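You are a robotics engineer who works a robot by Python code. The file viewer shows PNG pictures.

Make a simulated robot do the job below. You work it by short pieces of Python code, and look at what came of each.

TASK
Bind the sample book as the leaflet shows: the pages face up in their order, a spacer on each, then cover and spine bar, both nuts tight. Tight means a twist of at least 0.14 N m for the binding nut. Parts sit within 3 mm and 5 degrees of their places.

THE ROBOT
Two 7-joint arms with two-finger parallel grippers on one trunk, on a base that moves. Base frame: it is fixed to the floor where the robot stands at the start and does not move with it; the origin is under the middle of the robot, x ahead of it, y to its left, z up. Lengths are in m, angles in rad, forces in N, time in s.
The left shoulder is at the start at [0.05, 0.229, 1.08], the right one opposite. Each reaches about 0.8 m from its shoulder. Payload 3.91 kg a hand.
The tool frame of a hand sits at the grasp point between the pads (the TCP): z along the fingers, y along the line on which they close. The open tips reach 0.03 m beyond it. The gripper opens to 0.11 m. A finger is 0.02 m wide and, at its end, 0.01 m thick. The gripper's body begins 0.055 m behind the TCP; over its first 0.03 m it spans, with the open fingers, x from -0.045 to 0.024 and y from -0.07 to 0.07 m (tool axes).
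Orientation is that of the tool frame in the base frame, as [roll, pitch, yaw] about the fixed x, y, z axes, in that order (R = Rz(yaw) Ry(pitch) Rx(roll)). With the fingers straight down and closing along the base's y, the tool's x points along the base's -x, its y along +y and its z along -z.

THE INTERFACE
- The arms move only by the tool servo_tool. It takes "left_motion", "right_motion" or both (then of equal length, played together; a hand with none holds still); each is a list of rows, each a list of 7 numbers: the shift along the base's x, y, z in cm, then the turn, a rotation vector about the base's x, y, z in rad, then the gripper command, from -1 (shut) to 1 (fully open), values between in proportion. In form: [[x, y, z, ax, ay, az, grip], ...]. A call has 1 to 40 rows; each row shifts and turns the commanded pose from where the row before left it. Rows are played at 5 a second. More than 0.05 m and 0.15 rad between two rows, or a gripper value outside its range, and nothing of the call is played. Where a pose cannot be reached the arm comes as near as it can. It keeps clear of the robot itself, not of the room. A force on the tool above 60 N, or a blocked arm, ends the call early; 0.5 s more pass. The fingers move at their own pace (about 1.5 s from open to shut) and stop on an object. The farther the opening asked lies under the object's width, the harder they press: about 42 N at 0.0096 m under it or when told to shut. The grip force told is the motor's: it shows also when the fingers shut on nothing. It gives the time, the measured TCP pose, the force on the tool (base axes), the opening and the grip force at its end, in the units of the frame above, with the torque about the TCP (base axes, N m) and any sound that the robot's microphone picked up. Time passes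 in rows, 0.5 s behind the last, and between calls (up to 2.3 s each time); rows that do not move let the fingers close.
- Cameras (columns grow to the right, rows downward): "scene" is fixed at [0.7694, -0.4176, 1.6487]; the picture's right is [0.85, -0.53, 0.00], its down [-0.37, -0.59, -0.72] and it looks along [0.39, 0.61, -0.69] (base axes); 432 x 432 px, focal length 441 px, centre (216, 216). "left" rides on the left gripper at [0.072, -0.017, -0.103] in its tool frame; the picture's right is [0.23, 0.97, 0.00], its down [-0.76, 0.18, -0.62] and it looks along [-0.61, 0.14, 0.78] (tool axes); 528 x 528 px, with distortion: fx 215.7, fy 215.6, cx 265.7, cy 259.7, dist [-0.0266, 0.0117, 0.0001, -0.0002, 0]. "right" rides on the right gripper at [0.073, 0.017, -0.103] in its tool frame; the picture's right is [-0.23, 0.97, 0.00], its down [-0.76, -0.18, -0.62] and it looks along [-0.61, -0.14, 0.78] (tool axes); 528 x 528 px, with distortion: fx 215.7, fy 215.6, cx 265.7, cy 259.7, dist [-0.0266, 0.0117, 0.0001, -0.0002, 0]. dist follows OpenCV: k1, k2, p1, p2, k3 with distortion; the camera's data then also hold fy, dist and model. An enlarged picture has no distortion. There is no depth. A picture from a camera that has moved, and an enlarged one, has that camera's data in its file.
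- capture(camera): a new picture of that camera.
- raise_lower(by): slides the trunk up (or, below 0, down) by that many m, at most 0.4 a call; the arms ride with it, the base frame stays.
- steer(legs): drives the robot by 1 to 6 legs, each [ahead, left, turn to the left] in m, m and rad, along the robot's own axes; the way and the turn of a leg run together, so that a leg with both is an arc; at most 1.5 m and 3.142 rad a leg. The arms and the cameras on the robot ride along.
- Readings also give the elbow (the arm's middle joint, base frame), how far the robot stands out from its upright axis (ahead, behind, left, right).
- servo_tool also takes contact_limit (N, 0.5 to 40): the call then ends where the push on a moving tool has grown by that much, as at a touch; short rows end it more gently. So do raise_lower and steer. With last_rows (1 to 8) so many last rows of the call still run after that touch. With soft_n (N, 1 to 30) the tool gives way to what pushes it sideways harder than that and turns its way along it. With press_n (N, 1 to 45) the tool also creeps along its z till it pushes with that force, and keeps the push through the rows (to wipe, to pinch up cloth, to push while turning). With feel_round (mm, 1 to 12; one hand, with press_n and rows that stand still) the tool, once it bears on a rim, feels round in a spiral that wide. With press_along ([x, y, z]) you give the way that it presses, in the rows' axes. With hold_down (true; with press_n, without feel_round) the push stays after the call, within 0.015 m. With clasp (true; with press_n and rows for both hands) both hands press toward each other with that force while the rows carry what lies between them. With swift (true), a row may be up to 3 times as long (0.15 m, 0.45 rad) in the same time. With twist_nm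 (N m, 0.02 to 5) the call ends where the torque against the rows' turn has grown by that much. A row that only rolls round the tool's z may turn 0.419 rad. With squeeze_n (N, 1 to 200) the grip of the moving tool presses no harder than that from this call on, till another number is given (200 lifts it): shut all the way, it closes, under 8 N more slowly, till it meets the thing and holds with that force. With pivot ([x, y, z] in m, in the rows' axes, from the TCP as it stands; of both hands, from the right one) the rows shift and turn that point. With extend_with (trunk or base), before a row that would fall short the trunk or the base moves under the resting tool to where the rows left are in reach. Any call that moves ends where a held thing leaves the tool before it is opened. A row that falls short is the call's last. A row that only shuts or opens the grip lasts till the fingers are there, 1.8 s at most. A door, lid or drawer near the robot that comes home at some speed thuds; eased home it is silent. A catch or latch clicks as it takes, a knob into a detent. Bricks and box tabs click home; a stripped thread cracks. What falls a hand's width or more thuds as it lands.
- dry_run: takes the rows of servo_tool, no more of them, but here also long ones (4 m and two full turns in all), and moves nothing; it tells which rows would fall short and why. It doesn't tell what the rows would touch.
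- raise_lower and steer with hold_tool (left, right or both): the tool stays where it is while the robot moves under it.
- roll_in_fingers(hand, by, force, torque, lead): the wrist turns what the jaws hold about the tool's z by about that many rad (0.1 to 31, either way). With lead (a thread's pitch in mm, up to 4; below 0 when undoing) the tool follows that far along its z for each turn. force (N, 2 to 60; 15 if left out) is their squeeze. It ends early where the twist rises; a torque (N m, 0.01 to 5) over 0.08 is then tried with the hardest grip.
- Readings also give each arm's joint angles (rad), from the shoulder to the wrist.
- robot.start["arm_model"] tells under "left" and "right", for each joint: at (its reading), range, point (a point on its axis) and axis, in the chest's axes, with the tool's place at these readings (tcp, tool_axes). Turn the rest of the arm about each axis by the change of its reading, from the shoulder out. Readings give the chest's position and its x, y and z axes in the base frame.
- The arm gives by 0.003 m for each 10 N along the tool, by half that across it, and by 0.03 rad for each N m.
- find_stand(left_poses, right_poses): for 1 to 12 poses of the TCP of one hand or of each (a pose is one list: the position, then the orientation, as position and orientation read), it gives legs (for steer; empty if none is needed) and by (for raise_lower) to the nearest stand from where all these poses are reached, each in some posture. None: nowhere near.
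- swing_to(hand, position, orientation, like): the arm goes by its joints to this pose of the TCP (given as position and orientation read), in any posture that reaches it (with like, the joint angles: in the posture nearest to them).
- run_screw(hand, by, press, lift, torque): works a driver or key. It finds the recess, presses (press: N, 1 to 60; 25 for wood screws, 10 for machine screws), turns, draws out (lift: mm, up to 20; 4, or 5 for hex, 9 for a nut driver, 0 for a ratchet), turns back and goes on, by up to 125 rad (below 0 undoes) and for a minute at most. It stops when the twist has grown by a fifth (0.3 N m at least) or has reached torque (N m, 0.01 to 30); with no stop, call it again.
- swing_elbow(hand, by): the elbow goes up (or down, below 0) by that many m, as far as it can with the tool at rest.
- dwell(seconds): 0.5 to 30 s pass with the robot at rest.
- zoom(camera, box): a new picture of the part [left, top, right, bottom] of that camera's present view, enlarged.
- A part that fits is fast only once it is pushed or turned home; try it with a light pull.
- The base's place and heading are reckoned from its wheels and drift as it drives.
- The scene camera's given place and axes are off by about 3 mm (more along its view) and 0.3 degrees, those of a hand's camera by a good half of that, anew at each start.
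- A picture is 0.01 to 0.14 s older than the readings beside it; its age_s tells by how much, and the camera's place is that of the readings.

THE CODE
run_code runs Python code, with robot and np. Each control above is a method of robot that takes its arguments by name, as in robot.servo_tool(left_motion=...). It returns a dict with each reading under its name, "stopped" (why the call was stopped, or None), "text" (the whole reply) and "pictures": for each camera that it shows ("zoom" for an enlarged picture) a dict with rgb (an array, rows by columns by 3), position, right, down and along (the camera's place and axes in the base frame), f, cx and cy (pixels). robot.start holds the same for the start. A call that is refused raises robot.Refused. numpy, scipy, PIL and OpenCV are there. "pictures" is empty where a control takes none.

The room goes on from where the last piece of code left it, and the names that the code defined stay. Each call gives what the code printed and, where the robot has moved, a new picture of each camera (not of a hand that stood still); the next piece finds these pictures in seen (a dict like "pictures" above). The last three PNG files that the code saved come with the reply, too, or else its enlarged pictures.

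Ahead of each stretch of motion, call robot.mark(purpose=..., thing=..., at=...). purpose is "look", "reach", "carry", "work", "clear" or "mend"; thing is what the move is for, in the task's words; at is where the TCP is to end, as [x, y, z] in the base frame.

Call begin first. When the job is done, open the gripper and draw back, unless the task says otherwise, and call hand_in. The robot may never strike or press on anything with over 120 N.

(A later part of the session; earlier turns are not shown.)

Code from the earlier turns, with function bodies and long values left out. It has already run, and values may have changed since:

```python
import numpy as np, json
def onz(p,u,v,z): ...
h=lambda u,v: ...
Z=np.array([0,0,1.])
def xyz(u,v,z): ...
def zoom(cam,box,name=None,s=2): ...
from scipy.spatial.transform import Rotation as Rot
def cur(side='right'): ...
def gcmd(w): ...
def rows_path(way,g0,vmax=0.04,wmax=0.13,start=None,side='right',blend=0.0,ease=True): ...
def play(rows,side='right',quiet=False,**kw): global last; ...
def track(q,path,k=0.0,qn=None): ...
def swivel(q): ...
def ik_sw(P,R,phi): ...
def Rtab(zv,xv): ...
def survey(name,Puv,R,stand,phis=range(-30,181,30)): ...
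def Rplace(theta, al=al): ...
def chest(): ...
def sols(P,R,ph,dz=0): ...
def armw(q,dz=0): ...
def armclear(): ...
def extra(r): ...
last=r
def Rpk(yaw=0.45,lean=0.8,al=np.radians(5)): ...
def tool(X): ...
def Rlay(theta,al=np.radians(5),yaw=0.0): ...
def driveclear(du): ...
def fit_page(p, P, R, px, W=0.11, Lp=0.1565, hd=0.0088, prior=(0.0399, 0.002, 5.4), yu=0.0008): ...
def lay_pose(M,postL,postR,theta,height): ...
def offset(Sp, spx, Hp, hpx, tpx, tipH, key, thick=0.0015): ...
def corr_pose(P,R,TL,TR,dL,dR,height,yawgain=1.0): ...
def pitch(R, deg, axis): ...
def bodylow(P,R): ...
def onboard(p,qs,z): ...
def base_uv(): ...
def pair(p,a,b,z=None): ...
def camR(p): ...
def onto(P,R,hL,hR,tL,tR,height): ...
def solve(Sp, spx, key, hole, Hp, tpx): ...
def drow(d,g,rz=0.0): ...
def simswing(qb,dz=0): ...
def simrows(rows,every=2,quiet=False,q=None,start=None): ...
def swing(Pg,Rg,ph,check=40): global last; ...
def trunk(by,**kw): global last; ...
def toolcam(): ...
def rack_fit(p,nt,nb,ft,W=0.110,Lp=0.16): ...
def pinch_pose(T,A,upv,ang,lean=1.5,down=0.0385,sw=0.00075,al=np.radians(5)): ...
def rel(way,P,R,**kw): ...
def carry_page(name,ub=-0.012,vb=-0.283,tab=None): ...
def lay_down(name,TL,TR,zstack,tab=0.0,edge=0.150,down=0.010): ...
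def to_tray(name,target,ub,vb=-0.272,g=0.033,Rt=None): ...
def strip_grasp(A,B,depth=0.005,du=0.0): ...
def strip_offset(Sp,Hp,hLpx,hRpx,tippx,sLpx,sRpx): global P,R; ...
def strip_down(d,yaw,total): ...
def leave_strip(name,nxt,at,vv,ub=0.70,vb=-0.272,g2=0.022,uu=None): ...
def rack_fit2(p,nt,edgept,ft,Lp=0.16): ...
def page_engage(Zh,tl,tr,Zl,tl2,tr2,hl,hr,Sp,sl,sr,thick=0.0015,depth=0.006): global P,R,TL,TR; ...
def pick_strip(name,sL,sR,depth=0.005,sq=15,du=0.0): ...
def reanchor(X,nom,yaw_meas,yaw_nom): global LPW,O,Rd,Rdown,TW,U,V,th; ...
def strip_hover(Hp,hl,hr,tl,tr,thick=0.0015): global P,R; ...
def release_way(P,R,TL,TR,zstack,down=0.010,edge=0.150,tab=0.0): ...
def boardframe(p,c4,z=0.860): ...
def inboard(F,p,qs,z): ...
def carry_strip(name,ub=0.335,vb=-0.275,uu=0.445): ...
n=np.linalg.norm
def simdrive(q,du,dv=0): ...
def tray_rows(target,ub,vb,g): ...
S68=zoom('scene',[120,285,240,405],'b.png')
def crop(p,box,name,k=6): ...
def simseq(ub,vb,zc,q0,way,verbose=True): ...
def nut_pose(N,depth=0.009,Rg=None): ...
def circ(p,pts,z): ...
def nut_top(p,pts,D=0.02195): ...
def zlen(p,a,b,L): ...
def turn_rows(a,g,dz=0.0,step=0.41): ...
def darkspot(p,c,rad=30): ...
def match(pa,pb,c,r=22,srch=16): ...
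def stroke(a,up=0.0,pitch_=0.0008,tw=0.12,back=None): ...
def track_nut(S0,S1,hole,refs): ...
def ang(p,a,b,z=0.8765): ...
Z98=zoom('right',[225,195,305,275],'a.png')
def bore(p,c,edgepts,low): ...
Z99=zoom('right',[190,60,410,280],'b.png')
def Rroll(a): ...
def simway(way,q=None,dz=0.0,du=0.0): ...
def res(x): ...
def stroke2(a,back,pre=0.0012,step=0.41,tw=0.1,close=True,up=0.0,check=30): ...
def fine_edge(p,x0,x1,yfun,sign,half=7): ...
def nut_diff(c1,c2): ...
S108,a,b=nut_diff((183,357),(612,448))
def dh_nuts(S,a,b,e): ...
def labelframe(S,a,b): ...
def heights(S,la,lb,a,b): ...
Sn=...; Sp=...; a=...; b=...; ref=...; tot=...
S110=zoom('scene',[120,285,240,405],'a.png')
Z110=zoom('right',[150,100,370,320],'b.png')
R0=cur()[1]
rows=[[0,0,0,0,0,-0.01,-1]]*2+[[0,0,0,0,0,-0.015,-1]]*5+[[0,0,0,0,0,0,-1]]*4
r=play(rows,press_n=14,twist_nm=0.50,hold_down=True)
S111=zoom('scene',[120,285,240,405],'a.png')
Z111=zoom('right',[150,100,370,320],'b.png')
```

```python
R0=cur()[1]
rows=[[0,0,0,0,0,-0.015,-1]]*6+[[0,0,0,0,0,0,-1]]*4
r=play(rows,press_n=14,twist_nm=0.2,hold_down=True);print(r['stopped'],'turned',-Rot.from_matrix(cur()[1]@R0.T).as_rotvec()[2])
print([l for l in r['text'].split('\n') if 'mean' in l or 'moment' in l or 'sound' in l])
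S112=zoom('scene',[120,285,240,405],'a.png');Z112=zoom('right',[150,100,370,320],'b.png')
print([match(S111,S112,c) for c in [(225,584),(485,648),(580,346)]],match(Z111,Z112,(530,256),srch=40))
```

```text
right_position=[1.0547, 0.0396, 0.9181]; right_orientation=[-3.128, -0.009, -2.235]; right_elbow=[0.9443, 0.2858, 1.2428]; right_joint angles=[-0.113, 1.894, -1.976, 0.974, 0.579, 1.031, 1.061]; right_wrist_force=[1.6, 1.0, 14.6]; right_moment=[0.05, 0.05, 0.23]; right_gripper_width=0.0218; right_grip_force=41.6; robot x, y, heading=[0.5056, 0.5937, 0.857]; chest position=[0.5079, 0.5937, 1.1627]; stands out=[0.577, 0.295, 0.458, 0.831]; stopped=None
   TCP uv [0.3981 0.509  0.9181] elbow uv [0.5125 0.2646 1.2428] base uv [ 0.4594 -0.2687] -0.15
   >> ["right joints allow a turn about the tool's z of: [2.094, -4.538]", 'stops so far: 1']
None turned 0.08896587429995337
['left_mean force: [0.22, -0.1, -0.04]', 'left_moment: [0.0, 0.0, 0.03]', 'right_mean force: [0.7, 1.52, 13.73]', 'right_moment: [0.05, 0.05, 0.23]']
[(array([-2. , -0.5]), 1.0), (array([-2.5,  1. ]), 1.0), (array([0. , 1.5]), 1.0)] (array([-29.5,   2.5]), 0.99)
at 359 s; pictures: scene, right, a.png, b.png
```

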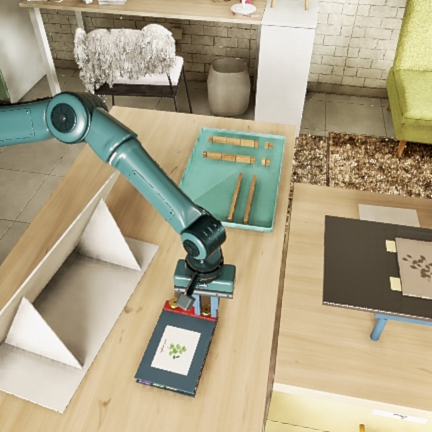

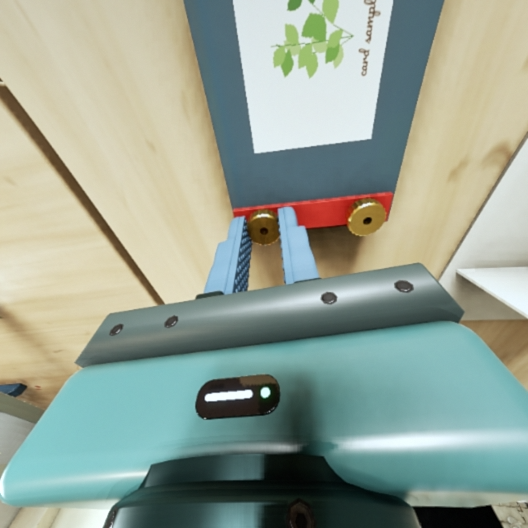

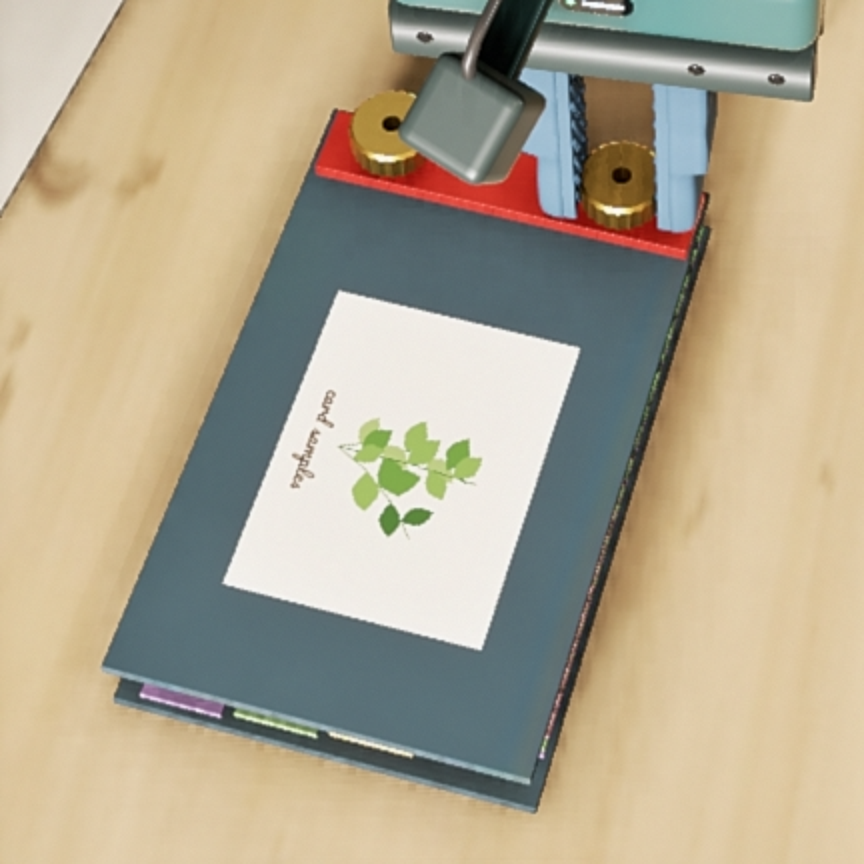

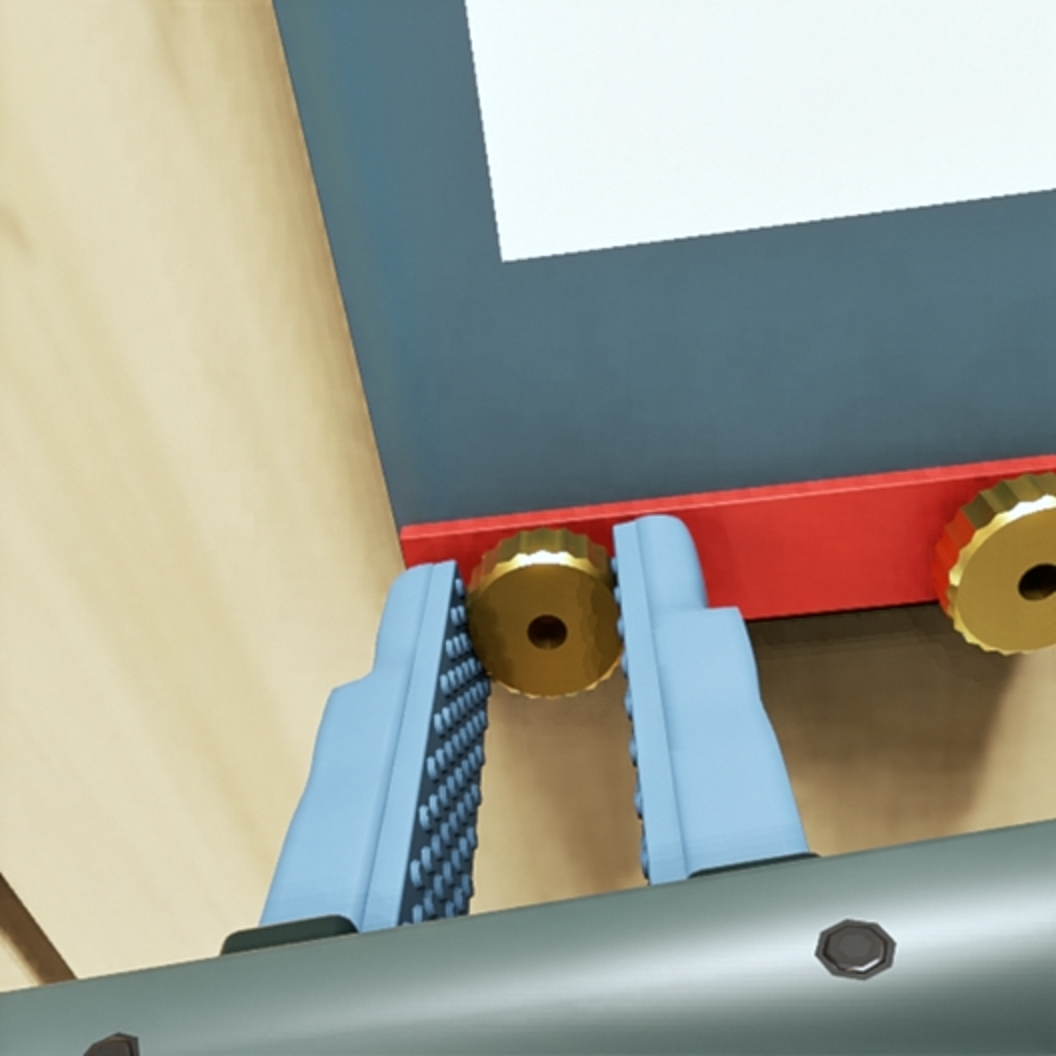

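```python
Z113=zoom('right',[335,185,400,250],'c.png')
P,R=cur();Pe=xyz(0.50,0.50,1.06)
robot.mark(purpose='clear',thing='nut',at=Pe.tolist())
r=play([[0,0,0,0,0,0.006,-1],[0,0,0,0,0,0,-1],[0,0,0,0,0,0,-1]],press_n=1)
assert last['right_wrist_force'][2]<5
P,R=cur();g=gcmd(0.036)
rows=[[0,0,0,0,0,0,g]]+rows_path([(P+0.04*Z,R,g),(Pe,R,1.0)],g,vmax=0.035,blend=0.7)
s=simrows(rows,quiet=True);print(s);assert s['minclear']>35
r=play(rows);print(armclear())
S114=zoom('scene',[120,285,240,405],'a.png');Z114=zoom('right',[170,0,400,230],'b.png')
```

```text
right_position=[1.0544, 0.0399, 0.9182]; right_orientation=[-3.131, -0.008, -2.242]; right_elbow=[0.9417, 0.2859, 1.2461]; right_joint angles=[-0.117, 1.904, -1.969, 0.988, 0.576, 1.026, 1.065]; right_wrist_force=[1.1, -1.9, 2.4]; right_moment=[-0.06, -0.02, 0.09]; right_gripper_width=0.0218; right_grip_force=42.3; robot x, y, heading=[0.5057, 0.5937, 0.857]; chest position=[0.5086, 0.5922, 1.1611]; stands out=[0.576, 0.295, 0.457, 0.83]; stopped=None
   TCP uv [0.3981 0.5085 0.9182] elbow uv [0.5109 0.2626 1.2461] base uv [ 0.4595 -0.2686] -0.15
   >> ["right joints allow a turn about the tool's z of: [2.094, -4.538]", 'stops so far: 1']
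{'rows': 8, 'minclear': 46, 'swivel': -26, 'maxD': np.float64(0.556), 'q': array([-0.34,  2.26, -1.7 ,  1.09,  0.47,  1.22,  1.27])}
right_position=[1.1145, 0.1242, 1.0583]; right_orientation=[-3.136, -0.01, -2.242]; right_elbow=[0.9422, 0.3606, 1.3321]; right_joint angles=[-0.339, 2.257, -1.693, 1.098, 0.45, 1.218, 1.281]; right_wrist_force=[0.1, 0.3, 0.0]; right_moment=[-0.02, -0.03, 0.02]; right_gripper_width=0.11; right_grip_force=0.0; robot x, y, heading=[0.5056, 0.5937, 0.857]; chest position=[0.5087, 0.5922, 1.1612]; stands out=[0.576, 0.295, 0.457, 0.835]; stopped=None
   TCP uv [0.5012 0.499  1.0583] elbow uv [0.5678 0.2142 1.3321] base uv [ 0.4594 -0.2687] -0.15
   >> ["right joints allow a turn about the tool's z of: [1.92, -4.887]", 'stops so far: 1']
{'clear': 132, 'swivel': np.float64(-25.1), 'D': np.float64(0.541)}
at 362 s; pictures: scene, right, c.png, a.png, b.png
```

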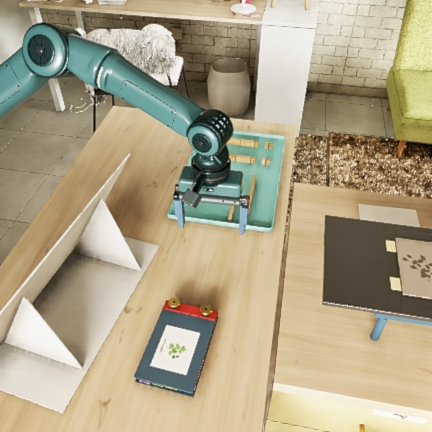

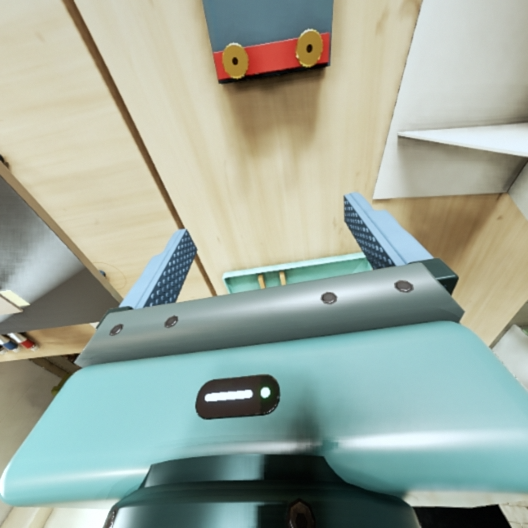

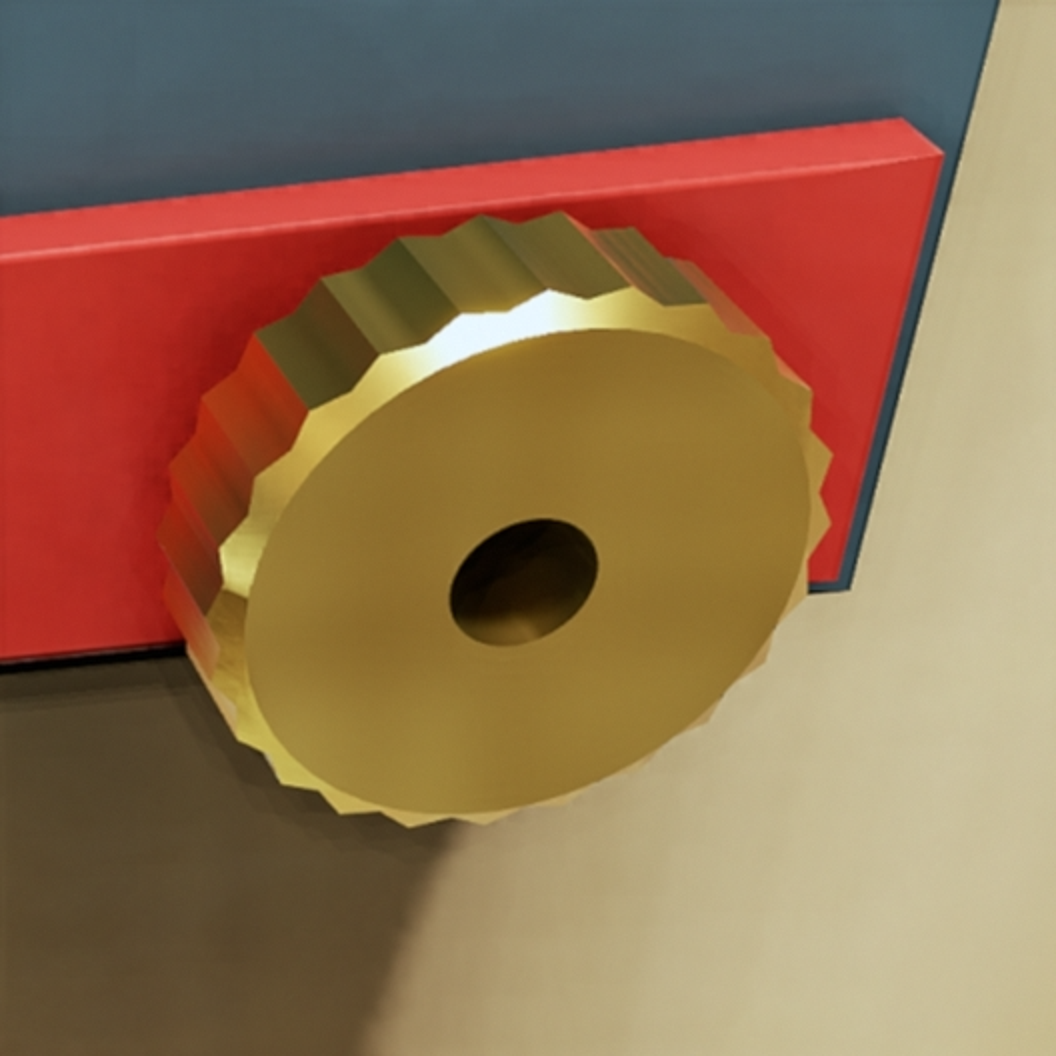

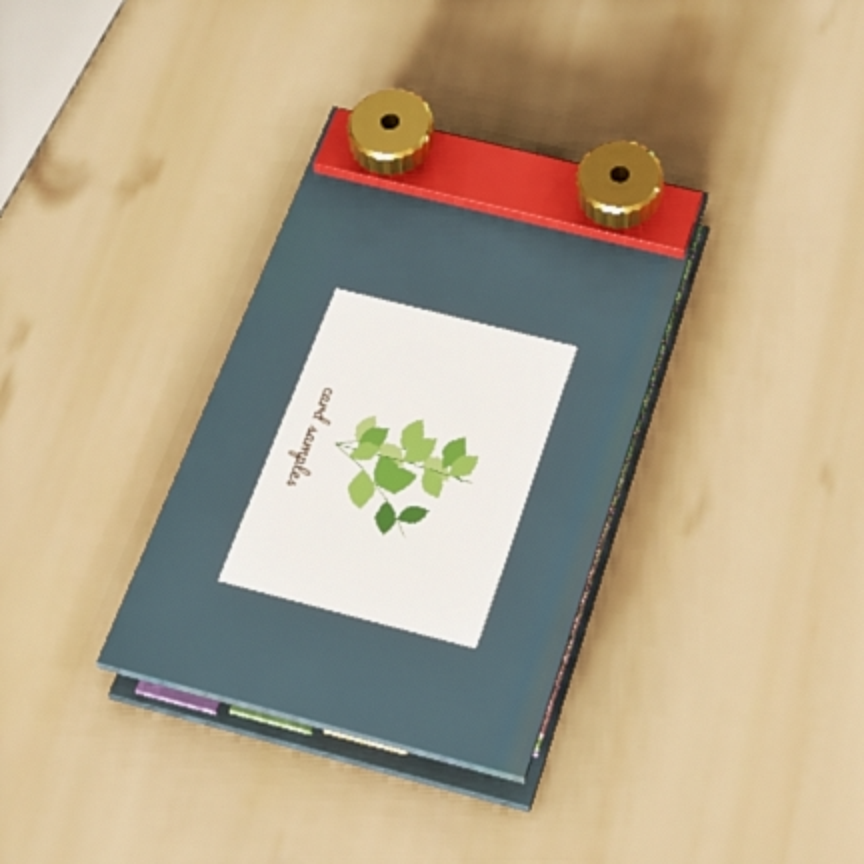

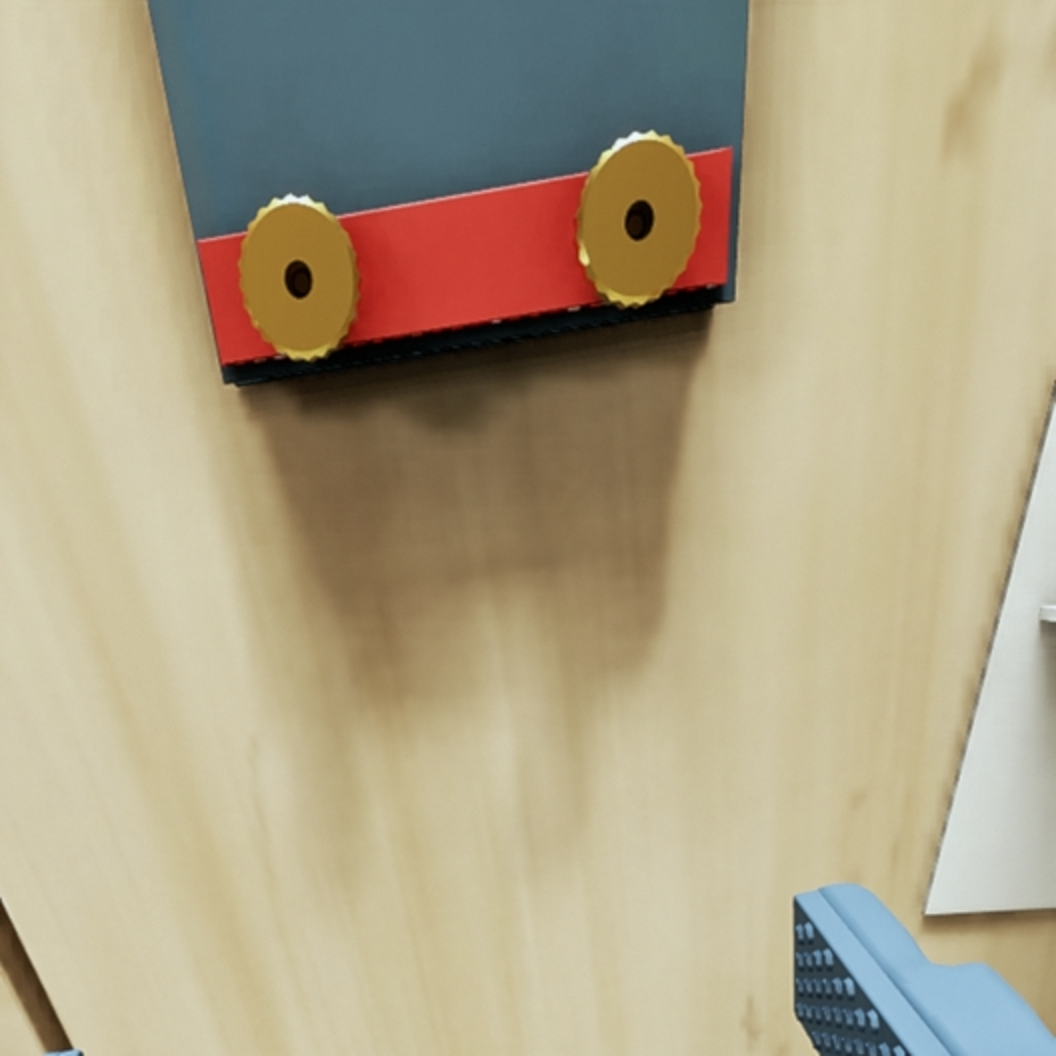

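```python
S115=zoom('scene',[150,280,222,352],'a.png');S116=zoom('scene',[125,345,205,405],'b.png')
a=darkspot(S114,(390,121),rad=20);b=darkspot(S114,(620,174),rad=20);print('nut tops over tips',heights(S114,(336,288),(577,347),a,b))
def tooth_phase(p,teeth,c,e0,e1,zt,zb):
    C=onz(p,*h(*c),zt);E_=onz(p,*h(*e1),zb)-onz(p,*h(*e0),zb);a0=np.arctan2(E_[1],E_[0])
    return [round(float(np.degrees(np.arctan2(*(onz(p,*h(*q),zt-0.0011)-C)[[1,0]])-a0)%15),1) for q in teeth]
print('nut 1 teeth, when tightened',tooth_phase(Z99,[(355,748)],(355,827),(426,710),(467,2),0.8935,0.8795))
print('nut 1 teeth, earlier zoom',tooth_phase(Z98,[(513,256),(450,262),(576,262)],(514,483),(700,262),(727,2),0.894,0.880))
print('nut 1 teeth, now',tooth_phase(Z113,[(550,290),(464,314),(380,354),(309,408)],(524,582),(943,154),(0,262),0.8945,0.8805))
# cover and bar against the back board
pts=dict(board_nl=((108,690),0.859),board_nr=((531,802),0.859),board_fr=((709,226),0.859),cov_nl=((97,660),0.8765),cov_nr=((525,777),0.8765),cov_fr=((707,191),0.8765),cov_fl=((333,107),0.8765),bar_nl=((314,165),0.8805),bar_nr=((684,249),0.8805))
X={k:onz(S114,*h(*q),z) for k,(q,z) in pts.items()};e=X['board_fr']-X['board_nr'];e/=n(e);w=np.cross(e,Z)
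for k,x in X.items(): print(k,(np.array([(x-X['board_nr'])@e,(x-X['board_nr'])@w])*1000).round(1))
print('book turn since the cover went on',ang(S114,(525,777),(707,191))[0]-ang(S68,(548,757),(696,170))[0])
```

```text
nut tops over tips [np.float64(5.13), np.float64(6.43)]
nut 1 teeth, when tightened [0.6]
nut 1 teeth, earlier zoom [3.3, 2.9, 3.7]
nut 1 teeth, now [2.6, 2.7, 3.1, 2.9]
board_nl [  -0.3 -114.3]
board_nr [0. 0.]
board_fr [175.4  -0. ]
cov_nl [  -0.9 -114.6]
cov_nr [-1.7 -0.4]
cov_fr [175.4  -0.7]
cov_fl [ 175. -114.]
bar_nl [ 152.  -111.2]
bar_nr [152.6  -1.3]
book turn since the cover went on -2.8869375445748773
at 362 s; pictures: a.png, b.png
```

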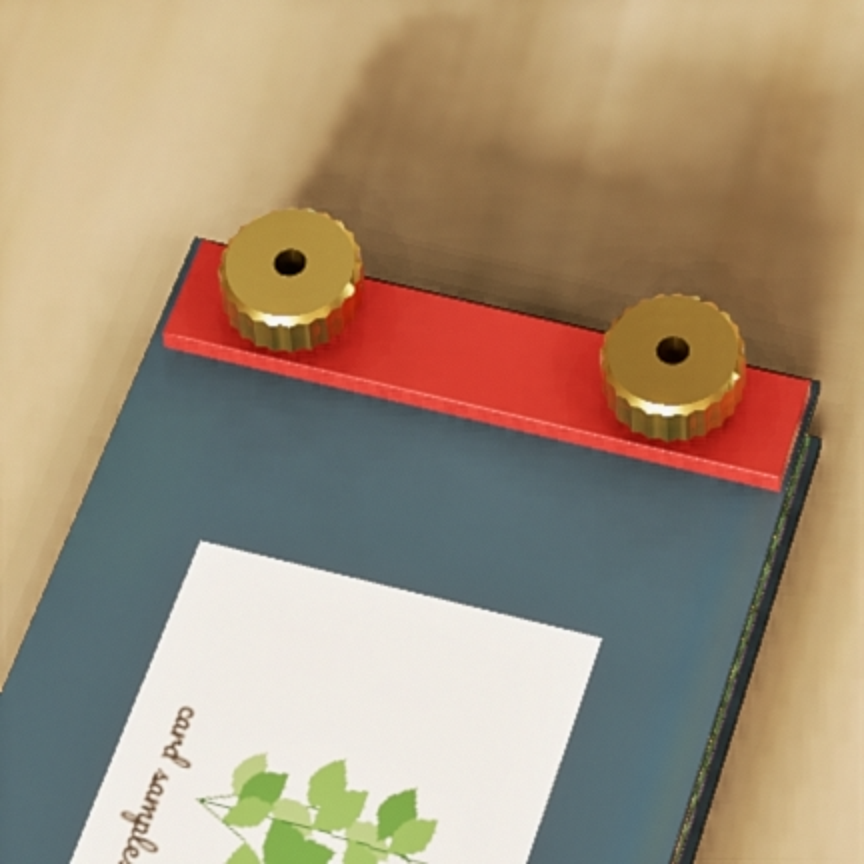

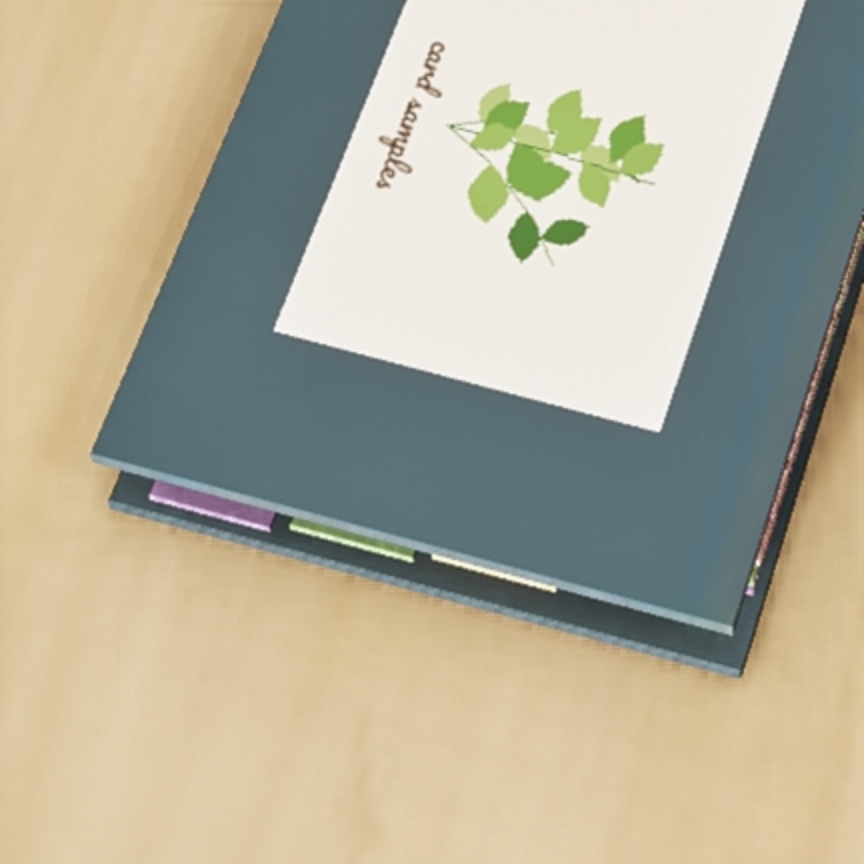

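Request:
hand_in()

```text
Handed in.
```

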